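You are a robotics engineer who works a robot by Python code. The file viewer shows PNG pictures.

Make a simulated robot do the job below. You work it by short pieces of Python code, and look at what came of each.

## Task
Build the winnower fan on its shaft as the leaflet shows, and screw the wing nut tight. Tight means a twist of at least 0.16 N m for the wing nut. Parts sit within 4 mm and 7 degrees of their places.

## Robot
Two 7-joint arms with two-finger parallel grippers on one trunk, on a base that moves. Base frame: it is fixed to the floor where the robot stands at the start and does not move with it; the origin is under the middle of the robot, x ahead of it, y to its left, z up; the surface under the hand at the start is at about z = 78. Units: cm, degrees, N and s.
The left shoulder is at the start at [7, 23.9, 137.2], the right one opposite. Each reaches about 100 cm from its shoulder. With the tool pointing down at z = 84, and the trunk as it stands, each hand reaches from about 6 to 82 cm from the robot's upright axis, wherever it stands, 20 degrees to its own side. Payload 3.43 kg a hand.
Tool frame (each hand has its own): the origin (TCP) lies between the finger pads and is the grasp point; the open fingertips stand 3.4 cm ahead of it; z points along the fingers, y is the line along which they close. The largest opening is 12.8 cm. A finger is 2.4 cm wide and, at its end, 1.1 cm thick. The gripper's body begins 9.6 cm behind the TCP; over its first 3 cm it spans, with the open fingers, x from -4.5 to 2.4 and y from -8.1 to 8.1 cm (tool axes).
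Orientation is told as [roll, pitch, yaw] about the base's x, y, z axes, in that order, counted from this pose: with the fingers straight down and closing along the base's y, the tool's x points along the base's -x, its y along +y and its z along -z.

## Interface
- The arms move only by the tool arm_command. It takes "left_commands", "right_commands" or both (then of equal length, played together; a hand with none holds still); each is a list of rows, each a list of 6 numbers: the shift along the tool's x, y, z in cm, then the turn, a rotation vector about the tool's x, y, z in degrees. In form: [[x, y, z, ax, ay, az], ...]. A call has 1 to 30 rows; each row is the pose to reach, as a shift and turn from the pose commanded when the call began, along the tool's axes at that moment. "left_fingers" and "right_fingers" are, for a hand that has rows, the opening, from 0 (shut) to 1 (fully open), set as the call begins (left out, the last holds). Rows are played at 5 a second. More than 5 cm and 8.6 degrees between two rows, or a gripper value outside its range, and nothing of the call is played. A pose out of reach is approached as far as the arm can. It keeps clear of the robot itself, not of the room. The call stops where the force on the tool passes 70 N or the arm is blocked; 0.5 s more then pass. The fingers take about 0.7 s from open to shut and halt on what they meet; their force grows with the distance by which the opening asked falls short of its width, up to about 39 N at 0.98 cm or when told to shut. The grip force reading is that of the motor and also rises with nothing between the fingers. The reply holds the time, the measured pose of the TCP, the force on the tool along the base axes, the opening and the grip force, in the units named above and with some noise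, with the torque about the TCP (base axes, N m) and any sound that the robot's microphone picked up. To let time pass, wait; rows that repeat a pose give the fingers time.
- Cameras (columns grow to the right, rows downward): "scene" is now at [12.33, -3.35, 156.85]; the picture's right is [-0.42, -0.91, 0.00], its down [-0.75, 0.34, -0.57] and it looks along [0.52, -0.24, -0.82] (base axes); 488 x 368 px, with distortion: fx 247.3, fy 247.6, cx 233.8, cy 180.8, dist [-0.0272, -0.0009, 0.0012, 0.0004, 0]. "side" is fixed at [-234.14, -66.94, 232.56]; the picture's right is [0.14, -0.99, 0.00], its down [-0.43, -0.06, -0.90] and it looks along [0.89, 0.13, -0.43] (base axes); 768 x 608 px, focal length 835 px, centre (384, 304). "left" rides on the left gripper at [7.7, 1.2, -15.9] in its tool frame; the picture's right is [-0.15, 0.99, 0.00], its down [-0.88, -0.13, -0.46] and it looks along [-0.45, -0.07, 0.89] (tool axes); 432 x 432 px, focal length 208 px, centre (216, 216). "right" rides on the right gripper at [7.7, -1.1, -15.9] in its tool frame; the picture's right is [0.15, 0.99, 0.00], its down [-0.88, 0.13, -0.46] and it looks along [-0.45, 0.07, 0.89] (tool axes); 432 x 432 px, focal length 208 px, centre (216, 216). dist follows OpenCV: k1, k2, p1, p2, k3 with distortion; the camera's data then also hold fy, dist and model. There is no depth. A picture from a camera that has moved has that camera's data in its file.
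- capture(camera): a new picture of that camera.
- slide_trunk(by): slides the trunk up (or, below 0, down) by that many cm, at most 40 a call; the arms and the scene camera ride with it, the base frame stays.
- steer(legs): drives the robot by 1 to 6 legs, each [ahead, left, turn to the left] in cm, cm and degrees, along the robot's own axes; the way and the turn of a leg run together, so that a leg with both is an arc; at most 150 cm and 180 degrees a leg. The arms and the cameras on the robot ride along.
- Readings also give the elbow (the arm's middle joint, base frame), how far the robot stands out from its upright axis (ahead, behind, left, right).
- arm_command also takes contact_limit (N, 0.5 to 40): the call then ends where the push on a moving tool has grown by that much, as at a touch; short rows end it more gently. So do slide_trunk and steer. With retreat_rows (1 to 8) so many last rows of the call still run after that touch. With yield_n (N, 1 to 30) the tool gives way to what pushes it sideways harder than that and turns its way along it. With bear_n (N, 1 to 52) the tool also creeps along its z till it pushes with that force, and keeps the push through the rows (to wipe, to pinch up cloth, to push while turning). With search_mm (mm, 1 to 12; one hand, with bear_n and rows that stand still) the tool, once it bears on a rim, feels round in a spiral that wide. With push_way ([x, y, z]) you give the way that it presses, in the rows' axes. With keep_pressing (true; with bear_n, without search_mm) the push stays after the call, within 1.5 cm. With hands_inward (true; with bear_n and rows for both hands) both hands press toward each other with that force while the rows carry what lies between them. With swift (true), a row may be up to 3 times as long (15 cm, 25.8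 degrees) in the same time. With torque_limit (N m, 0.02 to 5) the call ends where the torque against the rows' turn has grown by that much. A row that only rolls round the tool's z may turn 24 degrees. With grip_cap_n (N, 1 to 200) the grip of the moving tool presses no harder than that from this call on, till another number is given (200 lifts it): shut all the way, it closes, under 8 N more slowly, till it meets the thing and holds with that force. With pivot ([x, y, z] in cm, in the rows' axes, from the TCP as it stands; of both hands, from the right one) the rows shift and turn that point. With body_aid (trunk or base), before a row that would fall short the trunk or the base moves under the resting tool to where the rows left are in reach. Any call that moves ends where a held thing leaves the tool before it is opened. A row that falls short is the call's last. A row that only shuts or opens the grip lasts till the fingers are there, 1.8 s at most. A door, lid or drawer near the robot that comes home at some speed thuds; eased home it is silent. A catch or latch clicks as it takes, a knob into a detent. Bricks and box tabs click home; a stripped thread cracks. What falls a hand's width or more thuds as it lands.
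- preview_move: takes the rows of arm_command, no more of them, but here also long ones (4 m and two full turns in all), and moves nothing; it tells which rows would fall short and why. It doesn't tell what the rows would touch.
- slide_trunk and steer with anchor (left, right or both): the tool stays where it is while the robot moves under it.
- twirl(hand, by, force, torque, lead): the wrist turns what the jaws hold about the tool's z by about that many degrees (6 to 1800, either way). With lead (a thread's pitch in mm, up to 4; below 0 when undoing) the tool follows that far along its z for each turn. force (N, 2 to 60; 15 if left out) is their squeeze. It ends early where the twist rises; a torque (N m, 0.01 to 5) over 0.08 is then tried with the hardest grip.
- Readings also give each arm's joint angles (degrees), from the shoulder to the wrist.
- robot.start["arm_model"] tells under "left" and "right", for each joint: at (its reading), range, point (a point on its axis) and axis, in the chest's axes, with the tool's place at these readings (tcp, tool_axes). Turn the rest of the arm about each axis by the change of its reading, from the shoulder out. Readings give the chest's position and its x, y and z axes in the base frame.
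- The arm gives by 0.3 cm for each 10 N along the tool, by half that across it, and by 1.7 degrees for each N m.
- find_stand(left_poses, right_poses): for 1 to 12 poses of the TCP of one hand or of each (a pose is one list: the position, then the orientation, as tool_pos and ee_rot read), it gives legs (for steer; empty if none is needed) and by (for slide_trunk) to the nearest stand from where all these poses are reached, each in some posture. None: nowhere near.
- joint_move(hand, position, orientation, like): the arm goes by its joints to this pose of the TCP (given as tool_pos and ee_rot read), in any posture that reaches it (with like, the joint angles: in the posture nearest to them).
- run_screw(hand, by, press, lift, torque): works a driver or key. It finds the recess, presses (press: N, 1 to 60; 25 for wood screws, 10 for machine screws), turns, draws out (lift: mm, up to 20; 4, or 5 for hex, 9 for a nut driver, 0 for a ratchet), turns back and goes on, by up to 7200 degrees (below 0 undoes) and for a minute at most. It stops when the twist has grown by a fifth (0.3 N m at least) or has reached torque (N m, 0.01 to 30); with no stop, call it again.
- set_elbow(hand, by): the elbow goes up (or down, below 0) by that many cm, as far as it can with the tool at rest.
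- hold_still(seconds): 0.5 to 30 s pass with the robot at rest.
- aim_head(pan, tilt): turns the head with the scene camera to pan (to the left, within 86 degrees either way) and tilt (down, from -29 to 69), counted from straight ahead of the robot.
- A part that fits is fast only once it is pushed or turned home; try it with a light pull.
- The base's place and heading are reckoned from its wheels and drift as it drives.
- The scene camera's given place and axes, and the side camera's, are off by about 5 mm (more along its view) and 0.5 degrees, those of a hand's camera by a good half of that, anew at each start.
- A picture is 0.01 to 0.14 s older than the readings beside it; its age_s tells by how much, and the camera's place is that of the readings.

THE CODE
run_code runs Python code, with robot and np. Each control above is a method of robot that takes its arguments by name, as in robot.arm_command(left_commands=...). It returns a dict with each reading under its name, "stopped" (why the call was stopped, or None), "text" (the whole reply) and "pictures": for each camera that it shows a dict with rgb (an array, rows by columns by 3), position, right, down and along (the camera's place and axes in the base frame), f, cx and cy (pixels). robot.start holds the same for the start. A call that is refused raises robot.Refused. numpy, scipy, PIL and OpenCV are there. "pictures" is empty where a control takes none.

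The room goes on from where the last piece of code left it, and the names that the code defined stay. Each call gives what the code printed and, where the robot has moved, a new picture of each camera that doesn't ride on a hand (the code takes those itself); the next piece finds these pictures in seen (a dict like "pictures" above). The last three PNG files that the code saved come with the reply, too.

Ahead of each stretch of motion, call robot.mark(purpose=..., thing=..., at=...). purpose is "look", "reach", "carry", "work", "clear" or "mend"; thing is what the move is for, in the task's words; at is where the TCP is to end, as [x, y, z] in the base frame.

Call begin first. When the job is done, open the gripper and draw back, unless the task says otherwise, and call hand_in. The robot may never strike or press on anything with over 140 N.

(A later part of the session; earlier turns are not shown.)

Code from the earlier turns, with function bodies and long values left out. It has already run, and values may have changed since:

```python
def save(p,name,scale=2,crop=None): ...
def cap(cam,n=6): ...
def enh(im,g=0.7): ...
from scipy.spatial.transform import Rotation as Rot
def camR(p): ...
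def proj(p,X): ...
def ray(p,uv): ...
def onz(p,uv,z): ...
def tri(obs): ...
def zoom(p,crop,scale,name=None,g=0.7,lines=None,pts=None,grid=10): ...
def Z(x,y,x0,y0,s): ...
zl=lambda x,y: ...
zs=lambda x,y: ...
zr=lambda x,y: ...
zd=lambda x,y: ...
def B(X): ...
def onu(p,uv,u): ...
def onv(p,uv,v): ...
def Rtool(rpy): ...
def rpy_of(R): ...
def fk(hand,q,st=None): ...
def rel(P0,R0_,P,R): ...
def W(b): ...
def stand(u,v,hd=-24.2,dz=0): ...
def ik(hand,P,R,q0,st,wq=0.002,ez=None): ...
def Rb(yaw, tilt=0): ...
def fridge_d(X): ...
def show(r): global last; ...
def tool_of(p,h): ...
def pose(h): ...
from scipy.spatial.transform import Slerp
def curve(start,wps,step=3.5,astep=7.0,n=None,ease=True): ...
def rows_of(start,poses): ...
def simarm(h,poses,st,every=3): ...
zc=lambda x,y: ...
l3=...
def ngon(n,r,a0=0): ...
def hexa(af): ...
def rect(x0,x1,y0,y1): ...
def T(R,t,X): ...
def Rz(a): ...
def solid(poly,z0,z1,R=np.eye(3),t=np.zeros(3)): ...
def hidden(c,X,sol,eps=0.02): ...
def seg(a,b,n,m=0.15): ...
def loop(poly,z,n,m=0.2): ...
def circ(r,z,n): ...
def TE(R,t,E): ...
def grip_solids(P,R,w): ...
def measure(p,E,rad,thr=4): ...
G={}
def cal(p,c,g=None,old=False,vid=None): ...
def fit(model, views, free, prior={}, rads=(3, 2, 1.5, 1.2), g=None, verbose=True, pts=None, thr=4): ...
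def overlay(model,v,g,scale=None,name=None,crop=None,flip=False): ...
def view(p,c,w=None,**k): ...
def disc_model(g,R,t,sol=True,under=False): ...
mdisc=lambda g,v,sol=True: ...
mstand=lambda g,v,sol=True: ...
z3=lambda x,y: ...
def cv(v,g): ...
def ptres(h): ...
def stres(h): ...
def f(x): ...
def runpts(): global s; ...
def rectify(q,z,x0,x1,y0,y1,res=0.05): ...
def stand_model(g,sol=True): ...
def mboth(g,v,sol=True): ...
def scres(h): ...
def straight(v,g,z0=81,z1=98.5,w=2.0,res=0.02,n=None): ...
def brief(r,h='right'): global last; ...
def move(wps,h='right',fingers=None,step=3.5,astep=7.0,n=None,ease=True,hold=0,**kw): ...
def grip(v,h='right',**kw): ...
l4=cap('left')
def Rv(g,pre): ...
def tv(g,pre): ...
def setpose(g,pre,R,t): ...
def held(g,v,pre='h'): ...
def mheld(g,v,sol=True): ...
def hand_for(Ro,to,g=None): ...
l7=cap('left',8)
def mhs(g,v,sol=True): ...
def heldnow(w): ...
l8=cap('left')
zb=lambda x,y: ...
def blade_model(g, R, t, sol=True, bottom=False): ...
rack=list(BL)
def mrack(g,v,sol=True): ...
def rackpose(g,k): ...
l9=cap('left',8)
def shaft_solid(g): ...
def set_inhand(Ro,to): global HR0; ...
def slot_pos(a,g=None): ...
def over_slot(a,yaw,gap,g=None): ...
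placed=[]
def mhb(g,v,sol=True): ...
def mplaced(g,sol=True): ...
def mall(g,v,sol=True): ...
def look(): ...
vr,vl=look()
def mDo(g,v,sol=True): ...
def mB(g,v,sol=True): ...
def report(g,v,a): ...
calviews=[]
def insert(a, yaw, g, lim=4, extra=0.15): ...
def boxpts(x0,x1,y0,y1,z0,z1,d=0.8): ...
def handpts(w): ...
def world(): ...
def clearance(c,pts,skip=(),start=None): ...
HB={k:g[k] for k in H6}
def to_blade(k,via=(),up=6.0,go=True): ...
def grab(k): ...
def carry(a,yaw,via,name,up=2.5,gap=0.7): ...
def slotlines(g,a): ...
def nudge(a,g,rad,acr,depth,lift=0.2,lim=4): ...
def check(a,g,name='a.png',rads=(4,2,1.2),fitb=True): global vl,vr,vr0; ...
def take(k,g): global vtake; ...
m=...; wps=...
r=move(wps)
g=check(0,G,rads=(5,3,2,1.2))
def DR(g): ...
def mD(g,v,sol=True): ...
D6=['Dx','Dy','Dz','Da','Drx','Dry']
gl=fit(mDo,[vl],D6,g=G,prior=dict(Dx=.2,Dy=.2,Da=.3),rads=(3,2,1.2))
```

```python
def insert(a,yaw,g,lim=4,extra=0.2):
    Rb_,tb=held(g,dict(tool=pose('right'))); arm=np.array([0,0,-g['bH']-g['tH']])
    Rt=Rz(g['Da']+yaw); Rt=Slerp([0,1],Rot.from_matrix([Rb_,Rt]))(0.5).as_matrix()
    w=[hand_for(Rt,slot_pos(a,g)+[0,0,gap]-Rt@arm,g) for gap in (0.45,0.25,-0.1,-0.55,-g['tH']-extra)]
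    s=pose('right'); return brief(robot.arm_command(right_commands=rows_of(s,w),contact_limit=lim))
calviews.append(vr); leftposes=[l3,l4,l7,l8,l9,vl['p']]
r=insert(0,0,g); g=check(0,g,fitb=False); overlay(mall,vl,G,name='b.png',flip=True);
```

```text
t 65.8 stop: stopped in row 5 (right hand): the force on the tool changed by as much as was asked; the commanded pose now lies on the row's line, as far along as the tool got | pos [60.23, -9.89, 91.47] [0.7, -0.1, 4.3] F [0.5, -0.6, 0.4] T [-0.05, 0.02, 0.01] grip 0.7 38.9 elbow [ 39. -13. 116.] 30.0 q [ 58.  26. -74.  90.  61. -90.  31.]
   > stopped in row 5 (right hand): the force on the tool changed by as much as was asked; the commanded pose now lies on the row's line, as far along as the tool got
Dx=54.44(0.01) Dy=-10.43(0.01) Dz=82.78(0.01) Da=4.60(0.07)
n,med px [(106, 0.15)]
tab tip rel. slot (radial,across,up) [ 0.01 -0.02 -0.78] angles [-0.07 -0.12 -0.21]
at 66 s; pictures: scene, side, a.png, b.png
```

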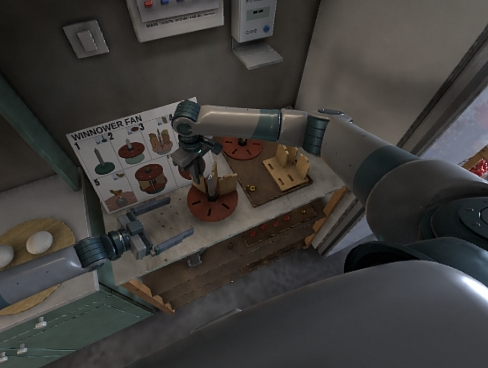

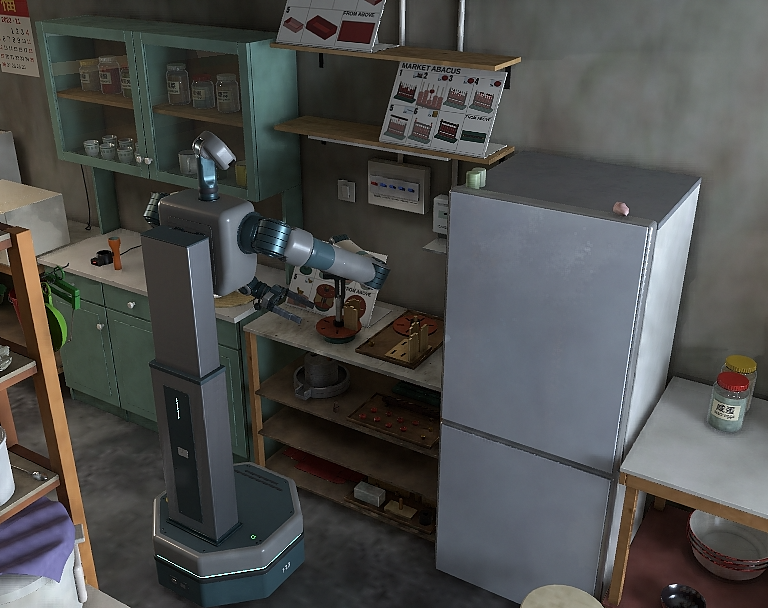

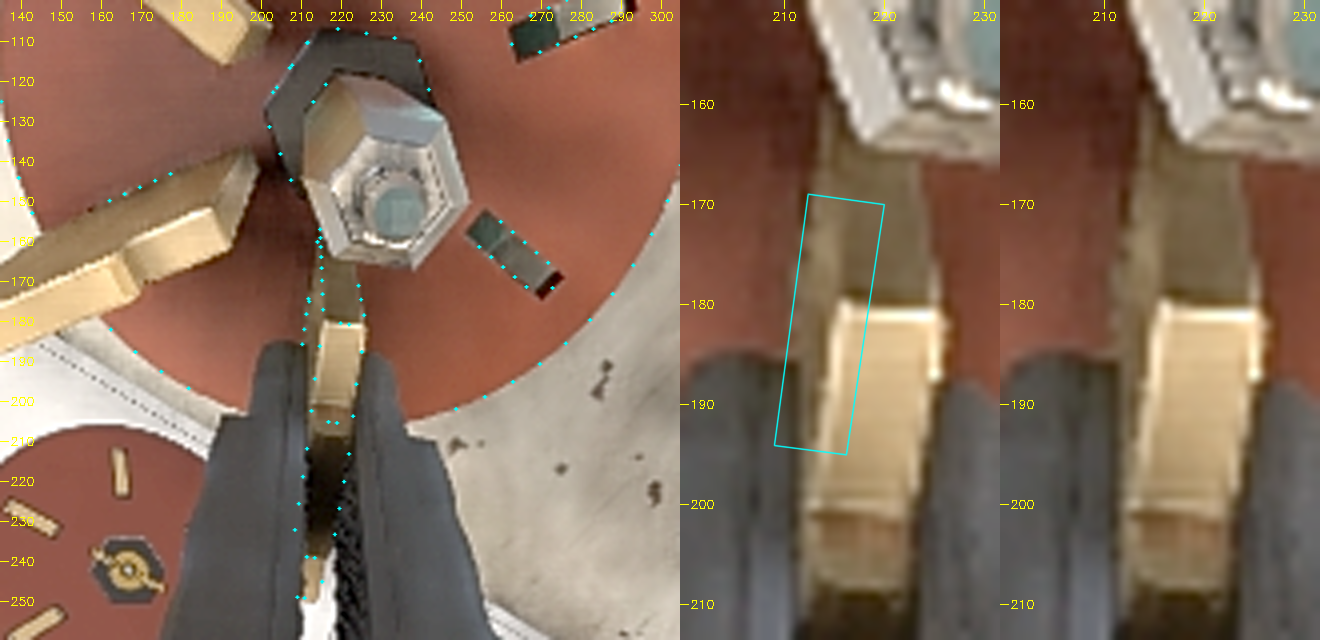

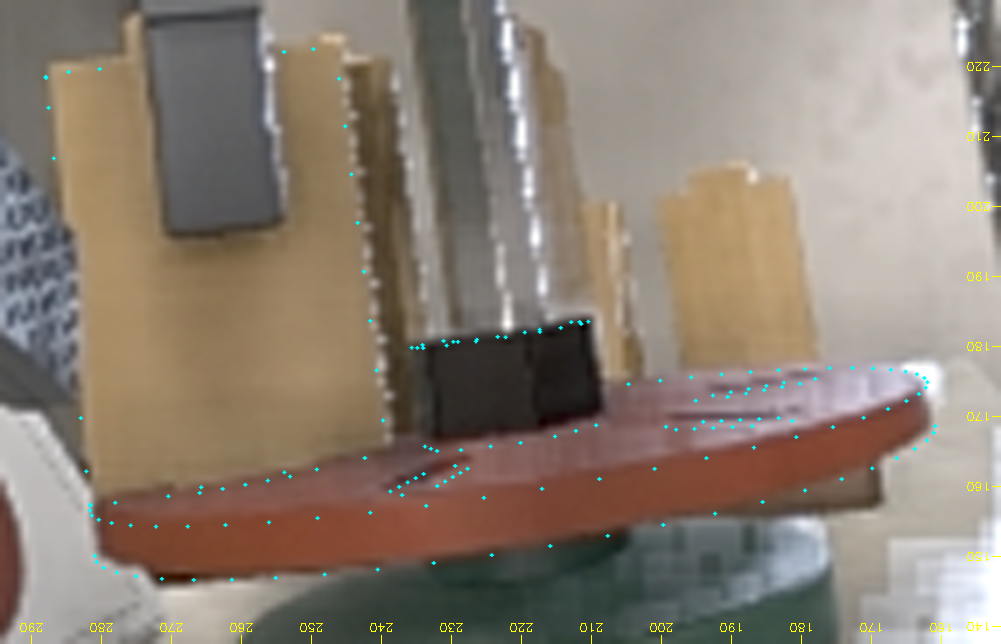

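```python
G['Da']=g['Da']; G['Dz']=82.76; G['Dx'],G['Dy']=54.40,-10.33; placed.append(0)
robot.mark(purpose='clear',thing='blade 3',at=list(pose('right')[0]+[0,0,5]))
r=grip(0.185)
wps,m=to_blade('f2',via=[(W([60,11,98.5]),Rb(0)),(W([59.7,-13,97.5]),Rb(-20))])
if m>=0.4:
    robot.mark(purpose='reach',thing='blade 4',at=list(wps[-1][0]))
    r=move(wps); g=grab('f2'); print(rackpose(g,'f2')[1]-pose('right')[0])
```

```text
t 66.3 stop: None | pos [60.19, -9.9, 91.46] [0.7, -0.1, 4.3] F [-1.5, 0.0, -0.4] T [-0.04, 0.05, 0.01] grip 2.41 0.1 elbow [ 39. -13. 116.] 30.0 q [ 57.  26. -74.  90.  61. -90.  31.]
   > left_mean force: [-0.14, -0.25, -0.04]
   > right_mean force: [0.2, 0.3, 0.23]
clearance (cm,row): {'slot300': (1.4, 2), 'slot0': (0.7, 0), 'shaft': (2.3, 3), 'f2': (0.8, 13), 'f3': (0.5, 14)} rows 16
t 70.6 stop: None | pos [46.8, -40.92, 88.74] [0.0, 0.2, -23.2] F [0.8, 0.7, -0.4] T [-0.01, -0.01, -0.04] grip 2.41 0.0 elbow [ 28. -29. 120.] 14.0 q [ 50.  52. -64.  80.  68. -79.  23.]
at [-0.08 -0.1  -0.08]
f2x=46.94(0.01) f2y=-40.78(0.01)
n,med px [(47, 0.32)]
[0.1  0.28 0.08]
at 71 s; pictures: scene, side, a.png
```

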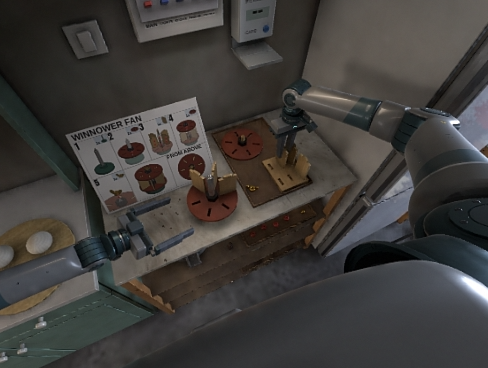

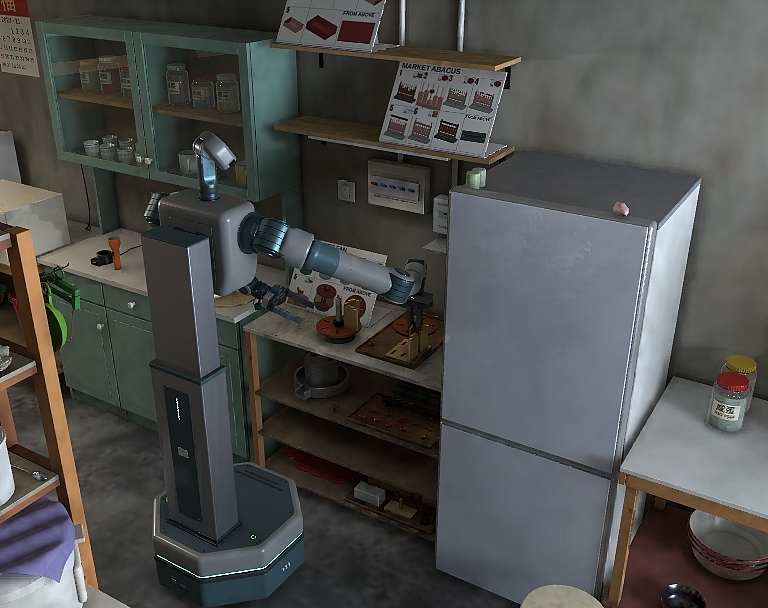

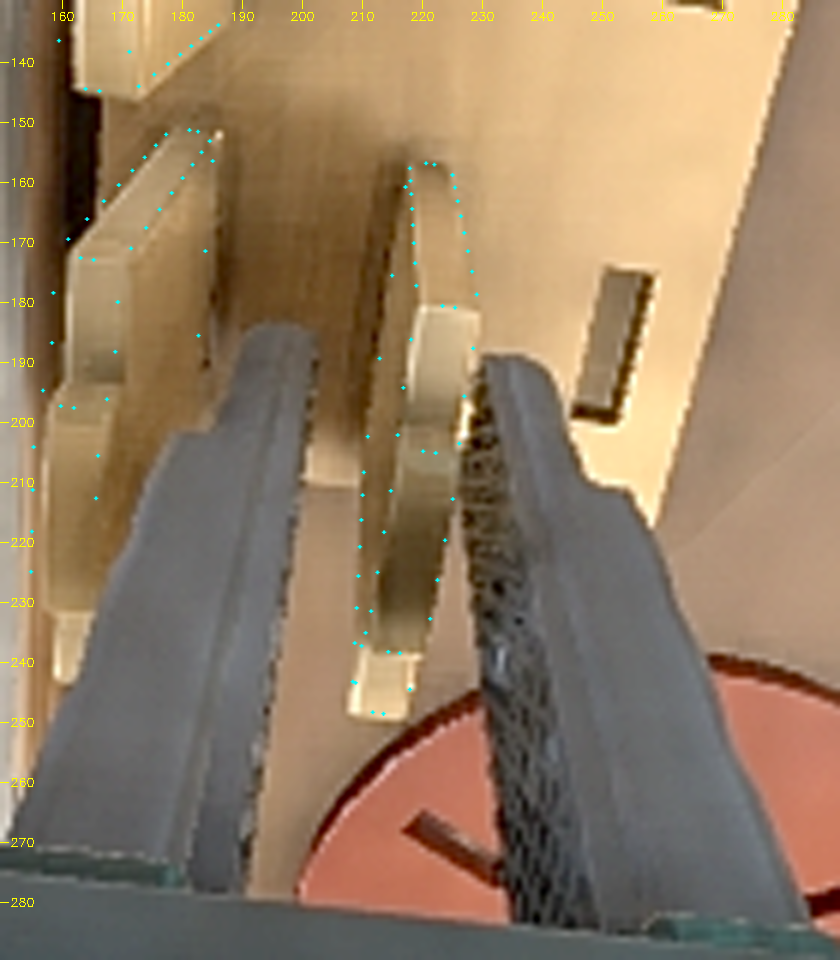

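```python
for k in('n3','f3'): G[k+'y']+=0.19
r=take('f2',g)
wps,m=carry(60,60,[(W([57,-12,94.5]),Rb(-20)),(W([48.5,-1,95.2]),Rb(5)),(W([46.3,11,95.4]),Rb(32)),(W([49.5,18.3,95]),Rb(54)),over_slot(60,60,1.6)],'blade 4')
if 0.6<r['right_grip_width']<0.9 and m>=0.4:
    robot.mark(purpose='carry',thing='blade 4',at=list(over_slot(60,60,-0.8)[0]))
    r=move(wps); g=check(60,G,rads=(5,3,2,1.2)); overlay(mall,vl,G,name='b.png',flip=True)
```

```text
t 71.7 stop: None | pos [46.99, -40.59, 88.7] [0.0, 0.2, -23.2] F [0.5, 1.0, -0.3] T [-0.06, 0.02, -0.03] grip 2.41 0.1 elbow [ 28. -28. 120.] 15.0 q [ 50.  52. -64.  80.  68. -79.  23.]
t 72.3 stop: None | pos [47.03, -40.72, 88.43] [0.0, 0.2, -23.2] F [-1.0, 0.1, 0.0] T [0.0, 0.01, -0.01] grip 0.74 39.1 elbow [ 28. -28. 120.] 15.0 q [ 50.  52. -64.  80.  68. -79.  23.]
   > left_mean force: [0.08, -0.15, -0.1]
   > right_mean force: [-0.17, 0.23, 0.62]
hx=0.07(0.03) hz=-0.15(0.05)
n,med px [(34, 0.17)]
clearance (cm,row): {'f3': (1.4, 0), 'slot240': (2.5, 8), 'disc': (0.5, 18), 'shaft': (1.7, 16), 'slot0': (1.9, 18), 'left': (2.7, 18)} rows 19
t 77.6 stop: None | pos [57.25, -4.88, 93.27] [0.4, -0.4, 64.2] F [-0.3, 0.3, 0.2] T [0.0, -0.02, 0.02] grip 0.73 38.9 elbow [ 40. -12. 118.] 30.0 q [ 61.  26. -81.  99.  64. -90. -17.]
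Dx=54.72(0.01) Dy=-10.50(0.01) Dz=82.84(0.02) Da=4.59(0.10)
n,med px [(96, 0.15)]
hx=0.06(0.01)
n,med px [(39, 0.25)]
tab tip rel. slot (radial,across,up) [ 0.34 -0.02  0.81] angles [-0.29 -0.35 -0.22]
at 78 s; pictures: scene, side, a.png, b.png
```

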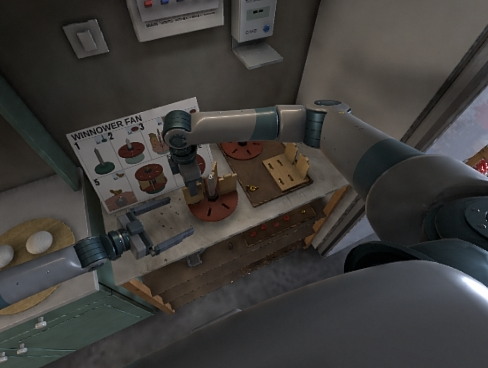

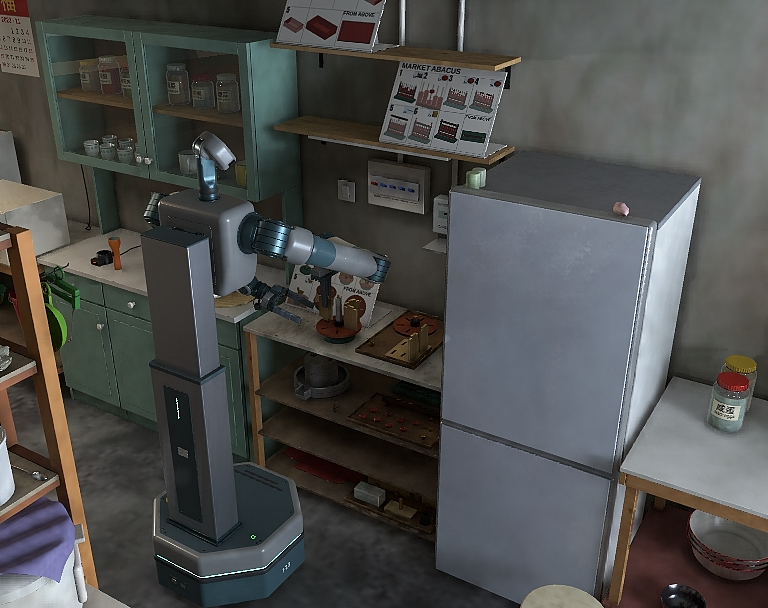

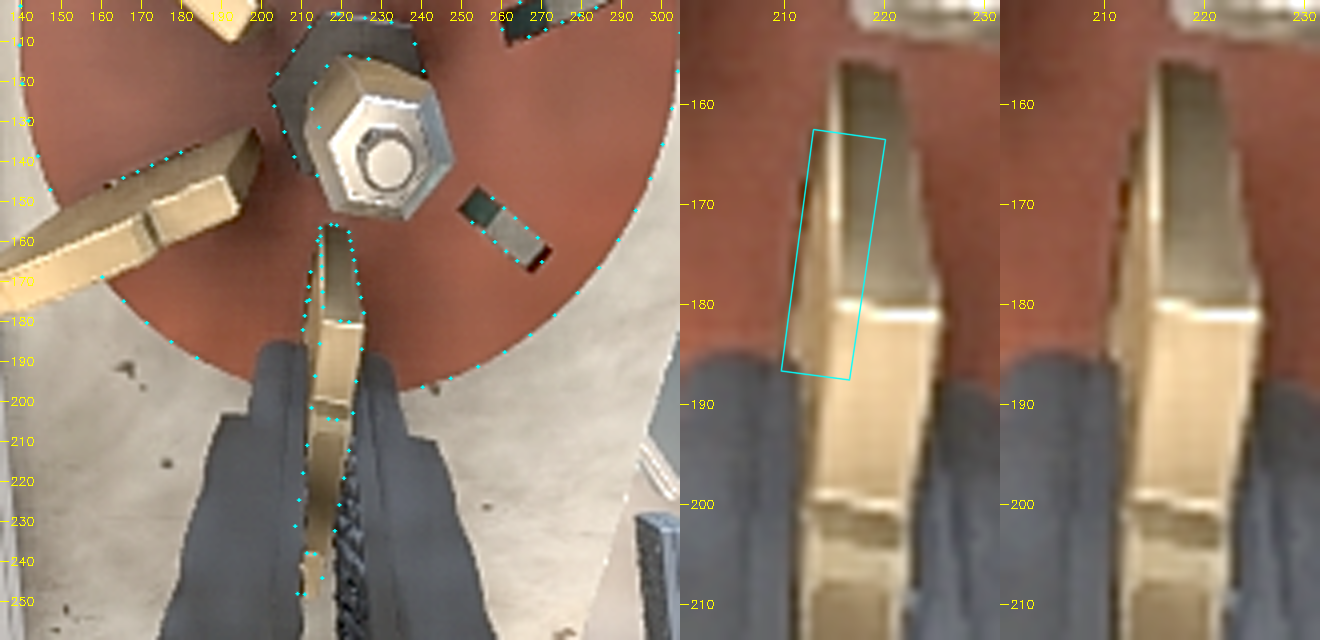

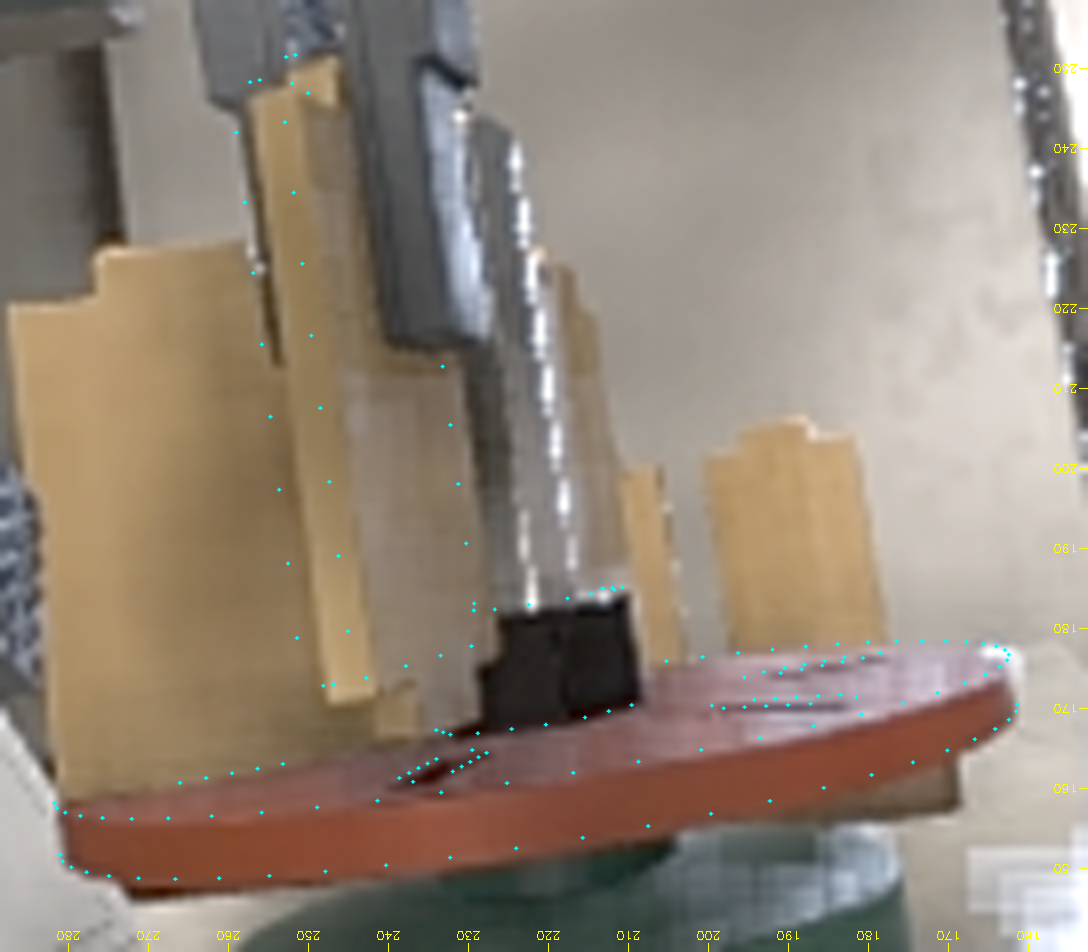

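```python
calviews.append(vr); leftposes.append(vl['p'])
r=insert(60,60,g); g=check(60,g,fitb=False); overlay(mall,vl,G,name='b.png',flip=True);
```

```text
t 79.4 stop: stopped in row 5 (right hand): the force on the tool changed by as much as was asked; the commanded pose now lies on the row's line, as far along as the tool got | pos [56.99, -5.23, 91.59] [0.6, 0.0, 64.4] F [-0.6, 0.5, 1.9] T [-0.02, 0.0, 0.02] grip 0.73 39.1 elbow [ 40. -12. 118.] 30.0 q [ 60.  26. -81.  98.  63. -89. -18.]
   > stopped in row 5 (right hand): the force on the tool changed by as much as was asked; the commanded pose now lies on the row's line, as far along as the tool got
Dx=54.54(0.01) Dy=-10.60(0.01) Dz=82.65(0.01) Da=4.80(0.08)
n,med px [(99, 0.15)]
tab tip rel. slot (radial,across,up) [-0.08 -0.06 -0.68] angles [ 0.06  0.12 -0.24]
at 79 s; pictures: scene, side, a.png, b.png
```

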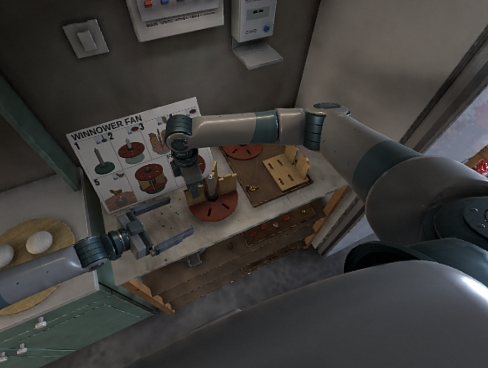

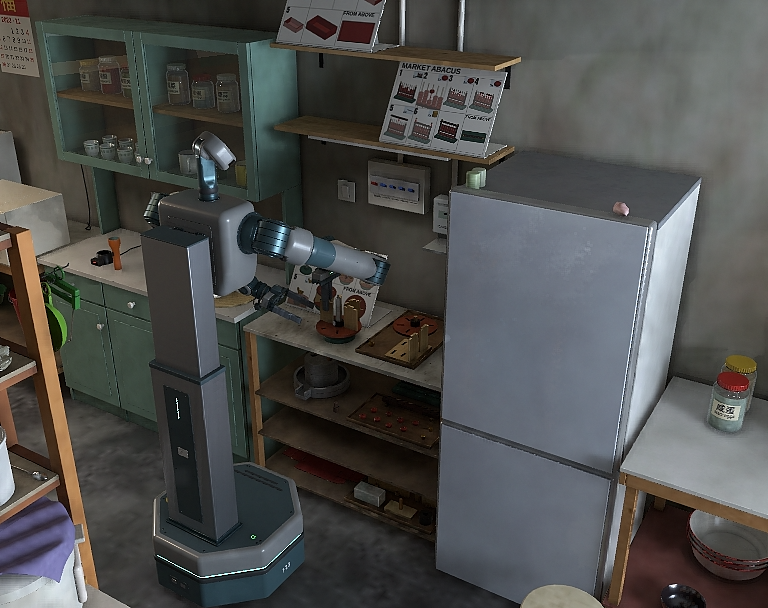

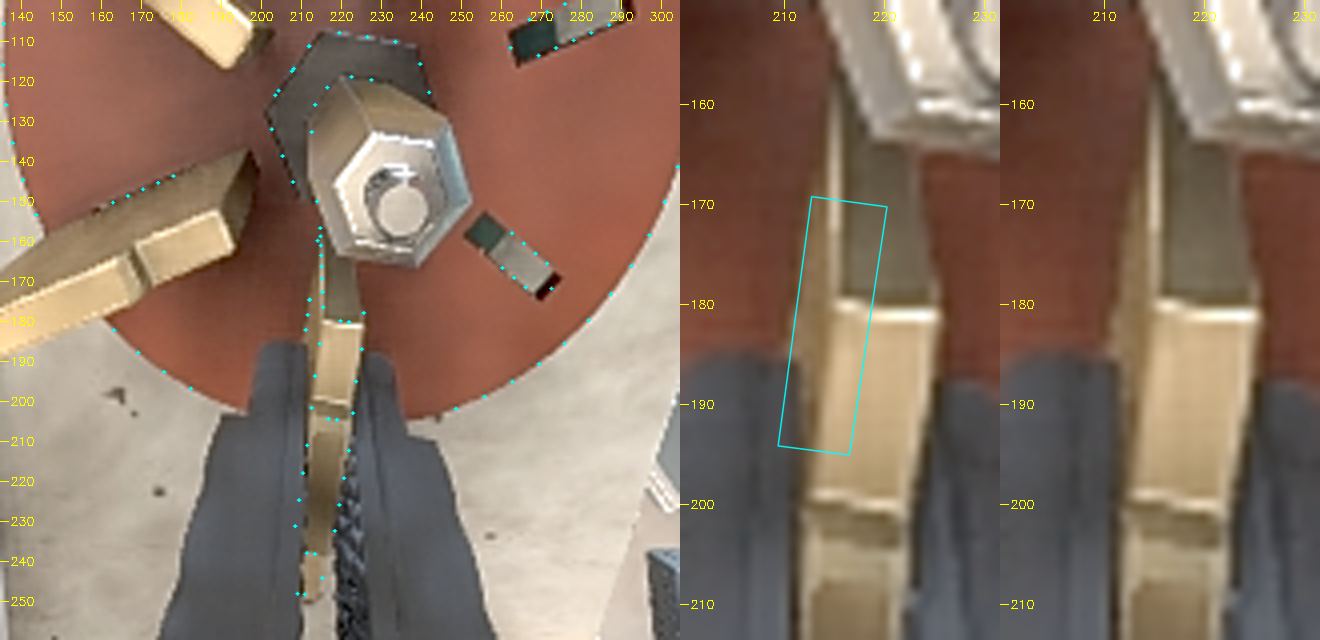

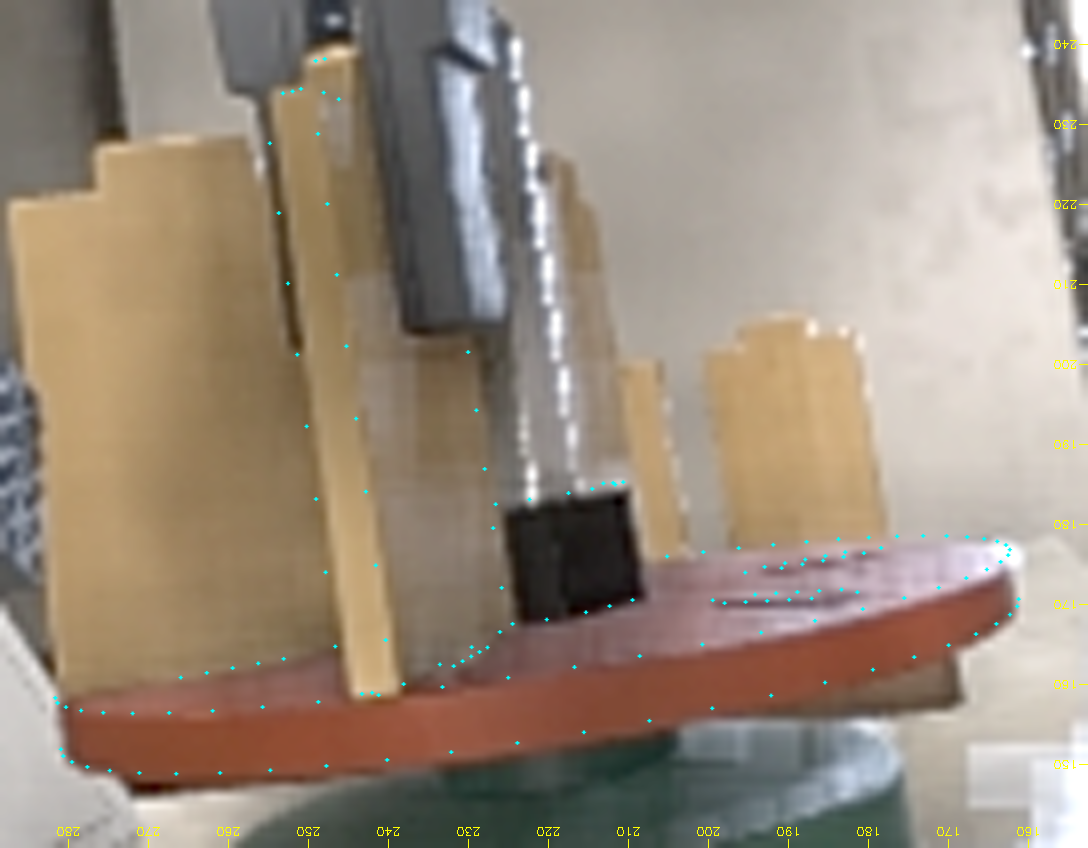

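```python
G['Da']=4.7; placed.append(60)
robot.mark(purpose='clear',thing='blade 4',at=list(pose('right')[0]+[0,0,6]))
r=grip(0.185)
wps,m=to_blade('f3',via=[(W([54.2,17.3,101]),Rb(58)),(W([55.5,7,102]),Rb(35)),(W([59,-17,98]),Rb(-14))],up=7)
if m>=0.4:
    robot.mark(purpose='reach',thing='blade 5',at=list(wps[-1][0]))
    r=move(wps); g=grab('f3'); print(rackpose(g,'f3')[1]-pose('right')[0])
```

```text
t 80.0 stop: None | pos [57.09, -5.26, 91.63] [0.6, 0.0, 64.4] F [-0.4, -0.4, -0.3] T [0.0, -0.02, 0.03] grip 2.31 0.1 elbow [ 40. -12. 118.] 30.0 q [ 60.  26. -81.  98.  63. -89. -18.]
   > left_mean force: [-0.04, 0.08, 0.09]
   > right_mean force: [0.6, -0.04, 0.49]
clearance (cm,row): {'slot0': (1.7, 1), 'slot60': (0.5, 0), 'shaft': (1.7, 3), 'f3': (0.8, 17)} rows 20
t 85.5 stop: None | pos [45.04, -44.67, 88.55] [0.3, 0.1, -23.5] F [-0.2, 0.8, 0.9] T [-0.02, -0.01, 0.02] grip 2.31 0.1 elbow [ 27. -30. 121.] 14.0 q [ 50.  55. -64.  76.  71. -77.  18.]
at [-0.31 -0.08 -0.05]
f3x=45.24(0.01) f3y=-44.62(0.01)
n,med px [(51, 0.28)]
[0.3  0.1  0.05]
at 86 s; pictures: scene, side, a.png
```

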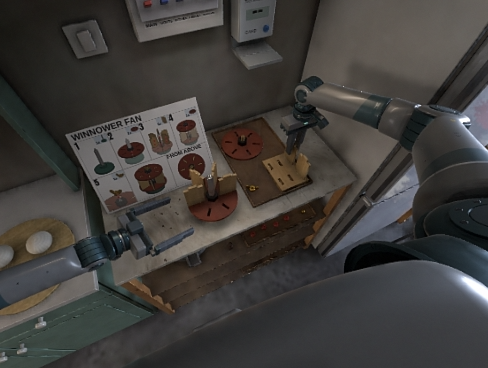

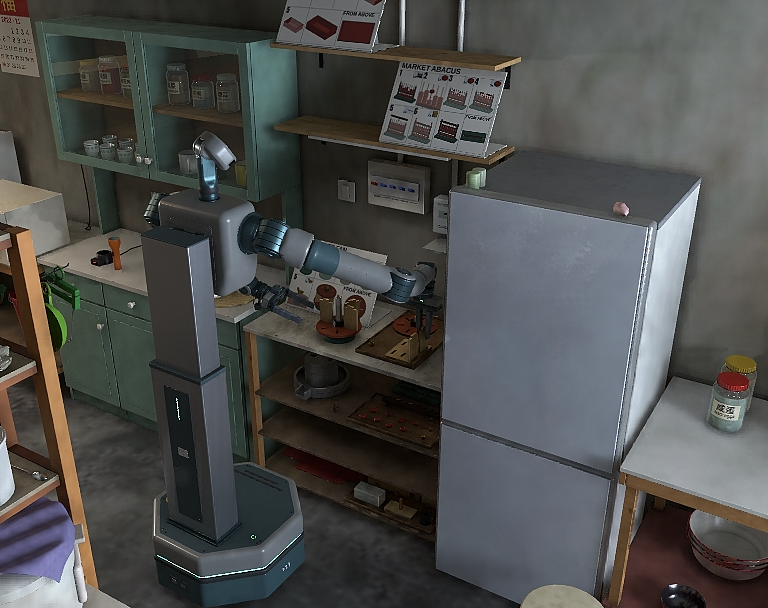

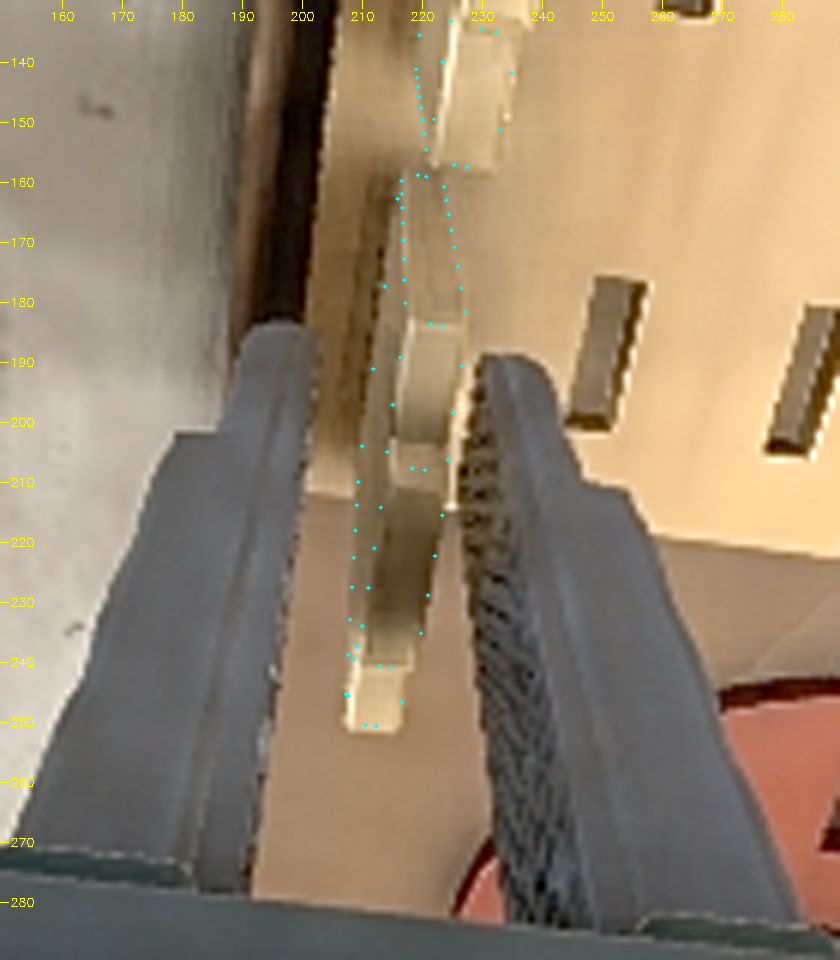

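```python
r=take('f3',g)
wps,m=carry(120,-60,[(W([57.5,-15,94.3]),Rb(-26)),(W([49.5,-2,95]),Rb(-38)),(W([46.8,10,94.8]),Rb(-50))],'blade 5')
if 0.6<r['right_grip_width']<0.9 and m>=0.4:
    robot.mark(purpose='carry',thing='blade 5',at=list(over_slot(120,-60,-0.8)[0]))
    r=move(wps); g=check(120,G,rads=(5,3,2,1.2)); overlay(mall,vl,G,name='b.png',flip=True)
```

```text
t 86.1 stop: None | pos [45.28, -44.73, 88.56] [0.3, 0.1, -23.5] F [-0.1, 1.2, 0.5] T [0.01, 0.0, 0.0] grip 2.31 0.1 elbow [ 28. -29. 121.] 14.0 q [ 51.  54. -64.  75.  71. -77.  18.]
t 86.7 stop: None | pos [45.36, -44.57, 88.59] [0.3, 0.2, -23.5] F [0.6, 0.2, -0.5] T [0.0, -0.01, 0.02] grip 0.74 38.7 elbow [ 27. -30. 121.] 14.0 q [ 51.  54. -64.  75.  71. -77.  18.]
   > left_mean force: [-0.09, -0.22, 0.26]
   > right_mean force: [0.17, -0.29, -0.11]
hx=0.10(0.02) hz=-0.14(0.05)
n,med px [(37, 0.2)]
clearance (cm,row): {'n3': (1.6, 2), 'slot240': (2.4, 10), 'disc': (0.6, 15), 'shaft': (1.6, 14), 'slot60': (1.8, 15)} rows 16
t 91.2 stop: None | pos [50.86, -5.37, 92.96] [0.9, -0.1, -55.5] F [-0.1, -0.6, -0.8] T [0.01, -0.03, 0.01] grip 0.74 39.2 elbow [ 35. -15. 113.] 27.0 q [  48.   30.  -68.  112.   56. -100.  103.]
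Dx=54.39(0.01) Dy=-10.26(0.01) Dz=82.85(0.04) Da=4.74(0.13)
n,med px [(65, 0.14)]
hx=0.10(0.01)
n,med px [(38, 0.28)]
tab tip rel. slot (radial,across,up) [0.17 0.16 0.58] angles [ 0.1  -0.07 -0.03]
at 91 s; pictures: scene, side, a.png, b.png
```

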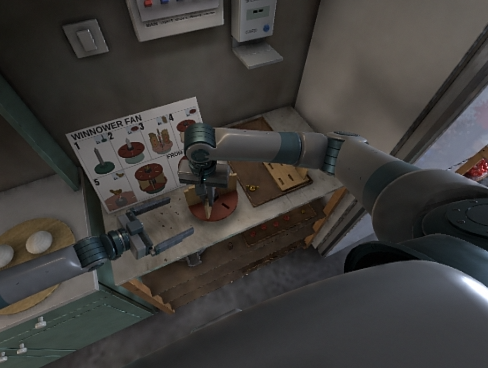

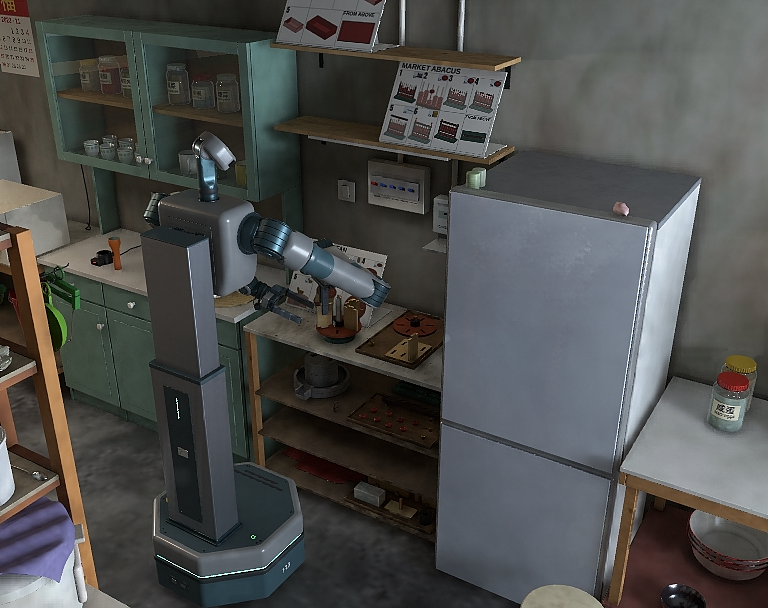

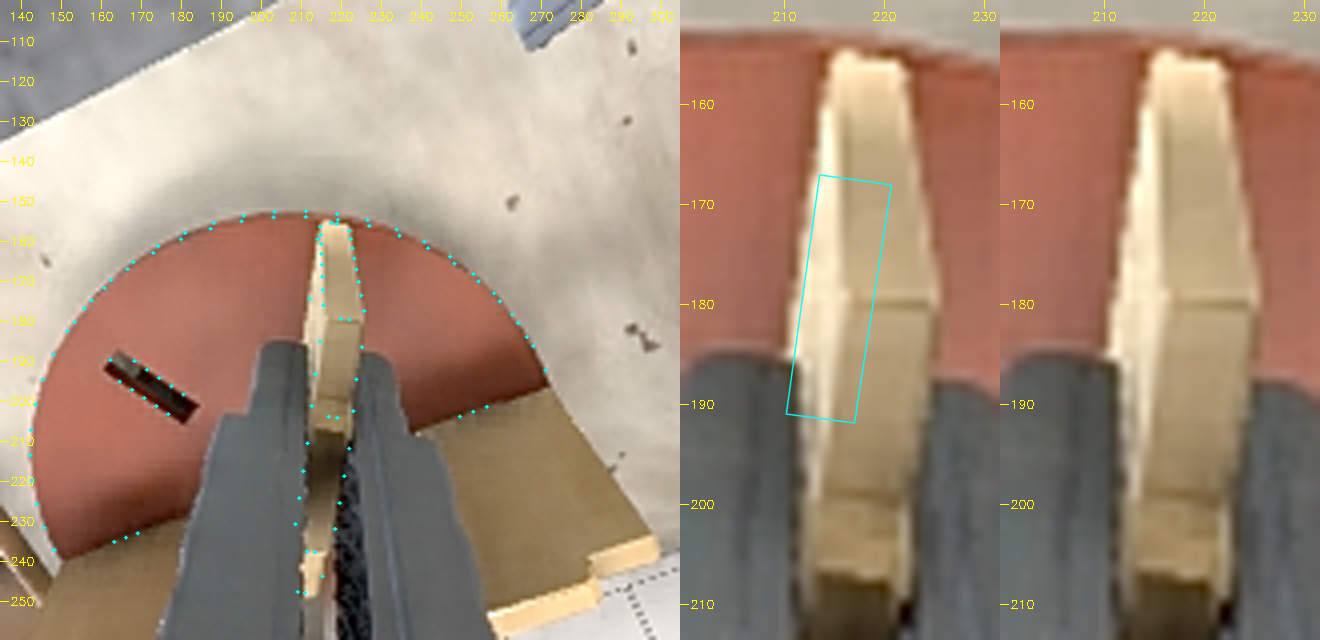

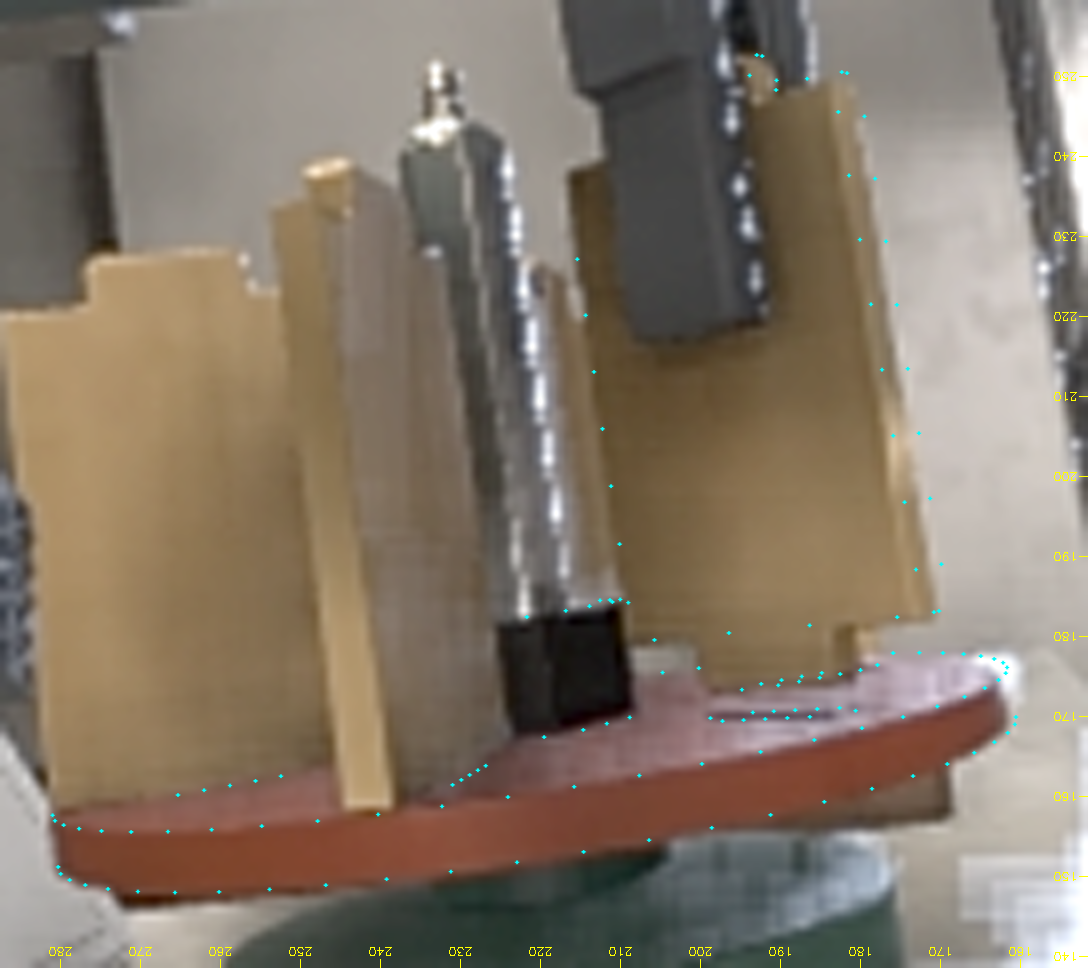

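```python
calviews.append(vr); leftposes.append(vl['p'])
r=insert(120,-60,g); g=check(120,g,fitb=False); overlay(mall,vl,G,name='b.png',flip=True);
```

```text
t 93.1 stop: stopped in row 5 (right hand): the force on the tool changed by as much as was asked; the commanded pose now lies on the row's line, as far along as the tool got | pos [51.07, -5.49, 91.62] [1.0, -0.1, -55.5] F [0.6, -0.2, 1.3] T [0.03, -0.02, -0.03] grip 0.74 38.8 elbow [ 34. -15. 112.] 27.0 q [ 48.  30. -69. 110.  55. -98. 102.]
   > stopped in row 5 (right hand): the force on the tool changed by as much as was asked; the commanded pose now lies on the row's line, as far along as the tool got
Dx=54.43(0.01) Dy=-10.17(0.01) Dz=82.84(0.03) Da=4.75(0.12)
n,med px [(62, 0.12)]
tab tip rel. slot (radial,across,up) [-0.06  0.   -0.76] angles [ 0.1   0.03 -0.12]
at 93 s; pictures: scene, side, a.png, b.png
```

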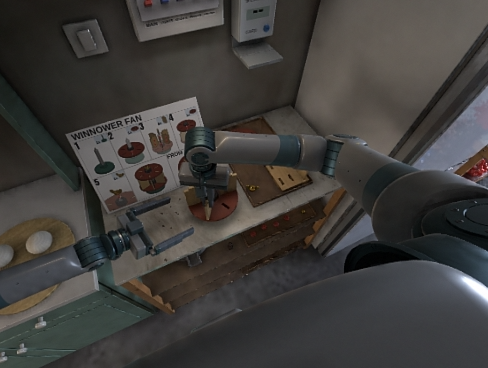

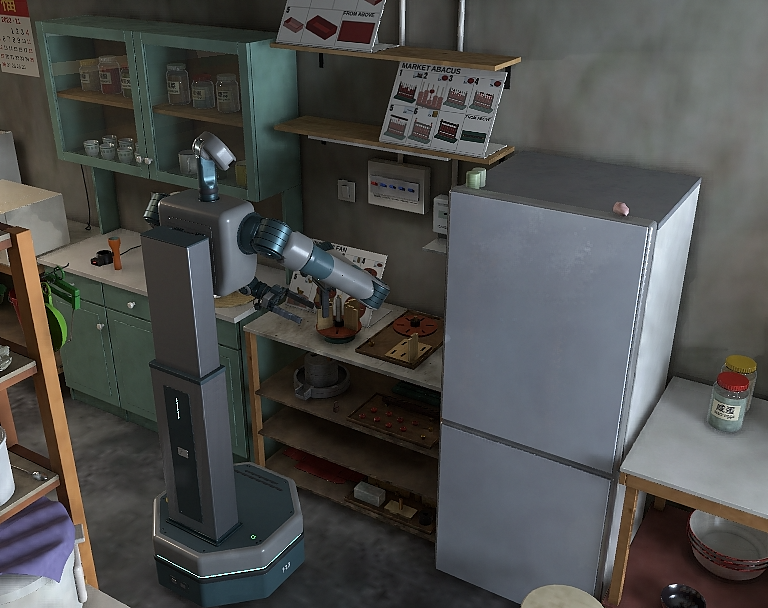

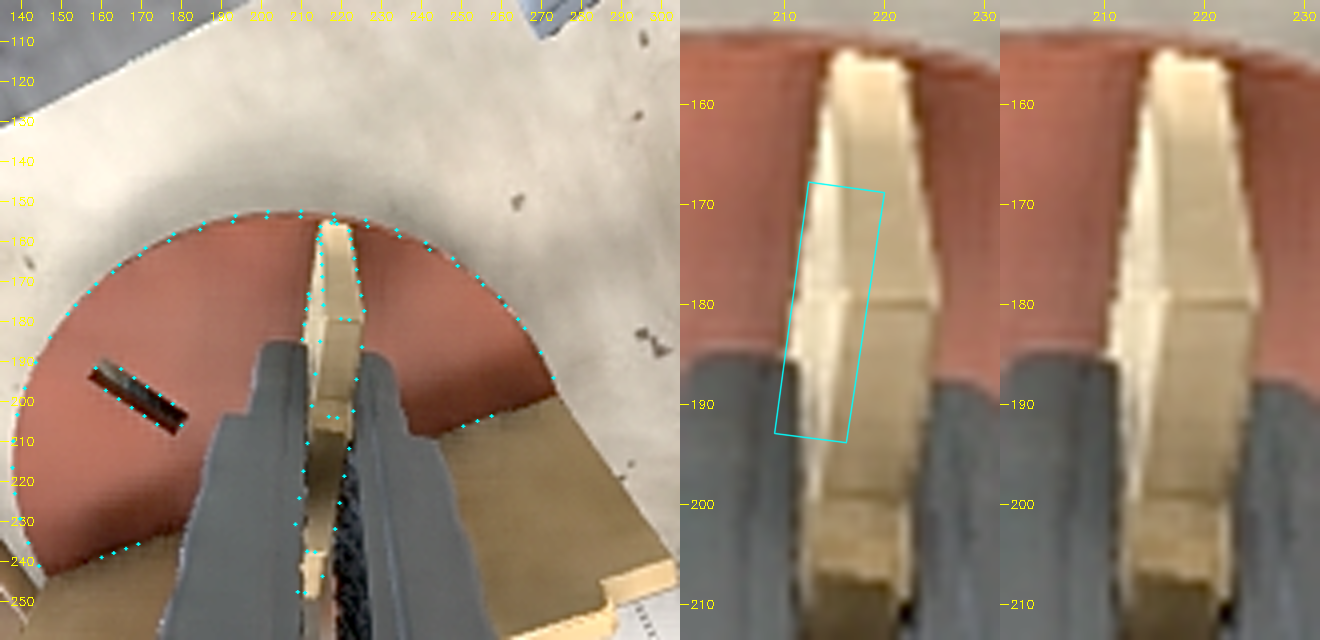

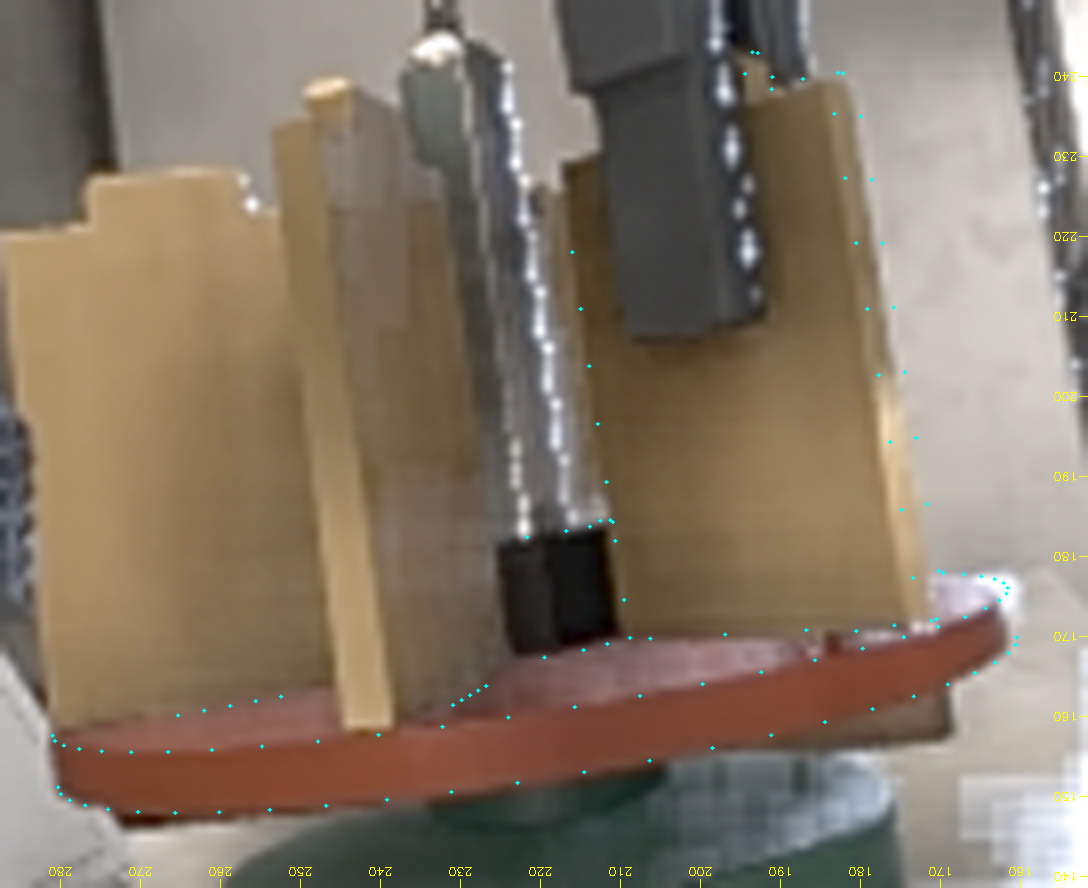

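```python
placed.append(120)
robot.mark(purpose='clear',thing='blade 5',at=list(pose('right')[0]+[0,0,5]))
r=grip(0.185)
wps,m=to_blade('n3',via=[(W([48,11,98.3]),Rb(-51)),(W([51,-17,97.3]),Rb(-28))])
if m>=0.4:
    robot.mark(purpose='reach',thing='blade 6',at=list(wps[-1][0]))
    r=move(wps); g=grab('n3'); print(rackpose(g,'n3')[1]-pose('right')[0])
```

```text
t 93.6 stop: None | pos [51.02, -5.5, 91.63] [0.9, 0.0, -55.5] F [0.7, -0.6, 0.2] T [0.03, -0.01, -0.02] grip 2.3 0.1 elbow [ 34. -15. 112.] 27.0 q [ 48.  30. -68. 110.  55. -98. 102.]
   > left_mean force: [-0.29, 0.05, 0.01]
   > right_mean force: [0.08, -0.02, -0.34]
clearance (cm,row): {'slot60': (1.8, 0), 'slot120': (0.8, 2), 'shaft': (1.8, 3), 'slot240': (2.8, 6), 'n3': (0.8, 15)} rows 18
t 98.1 stop: None | pos [37.88, -41.47, 88.79] [0.0, -0.1, -23.3] F [-0.6, -0.1, -0.5] T [-0.03, -0.02, -0.02] grip 2.3 0.0 elbow [ 21. -34. 123.] 14.0 q [ 45.  64. -65.  92.  70. -74.  26.]
at [ 0.   -0.06  0.15]
n3x=37.84(0.02) n3y=-41.42(0.01)
n,med px [(48, 0.36)]
[-0.01  0.09 -0.15]
at 98 s; pictures: scene, side, a.png
```

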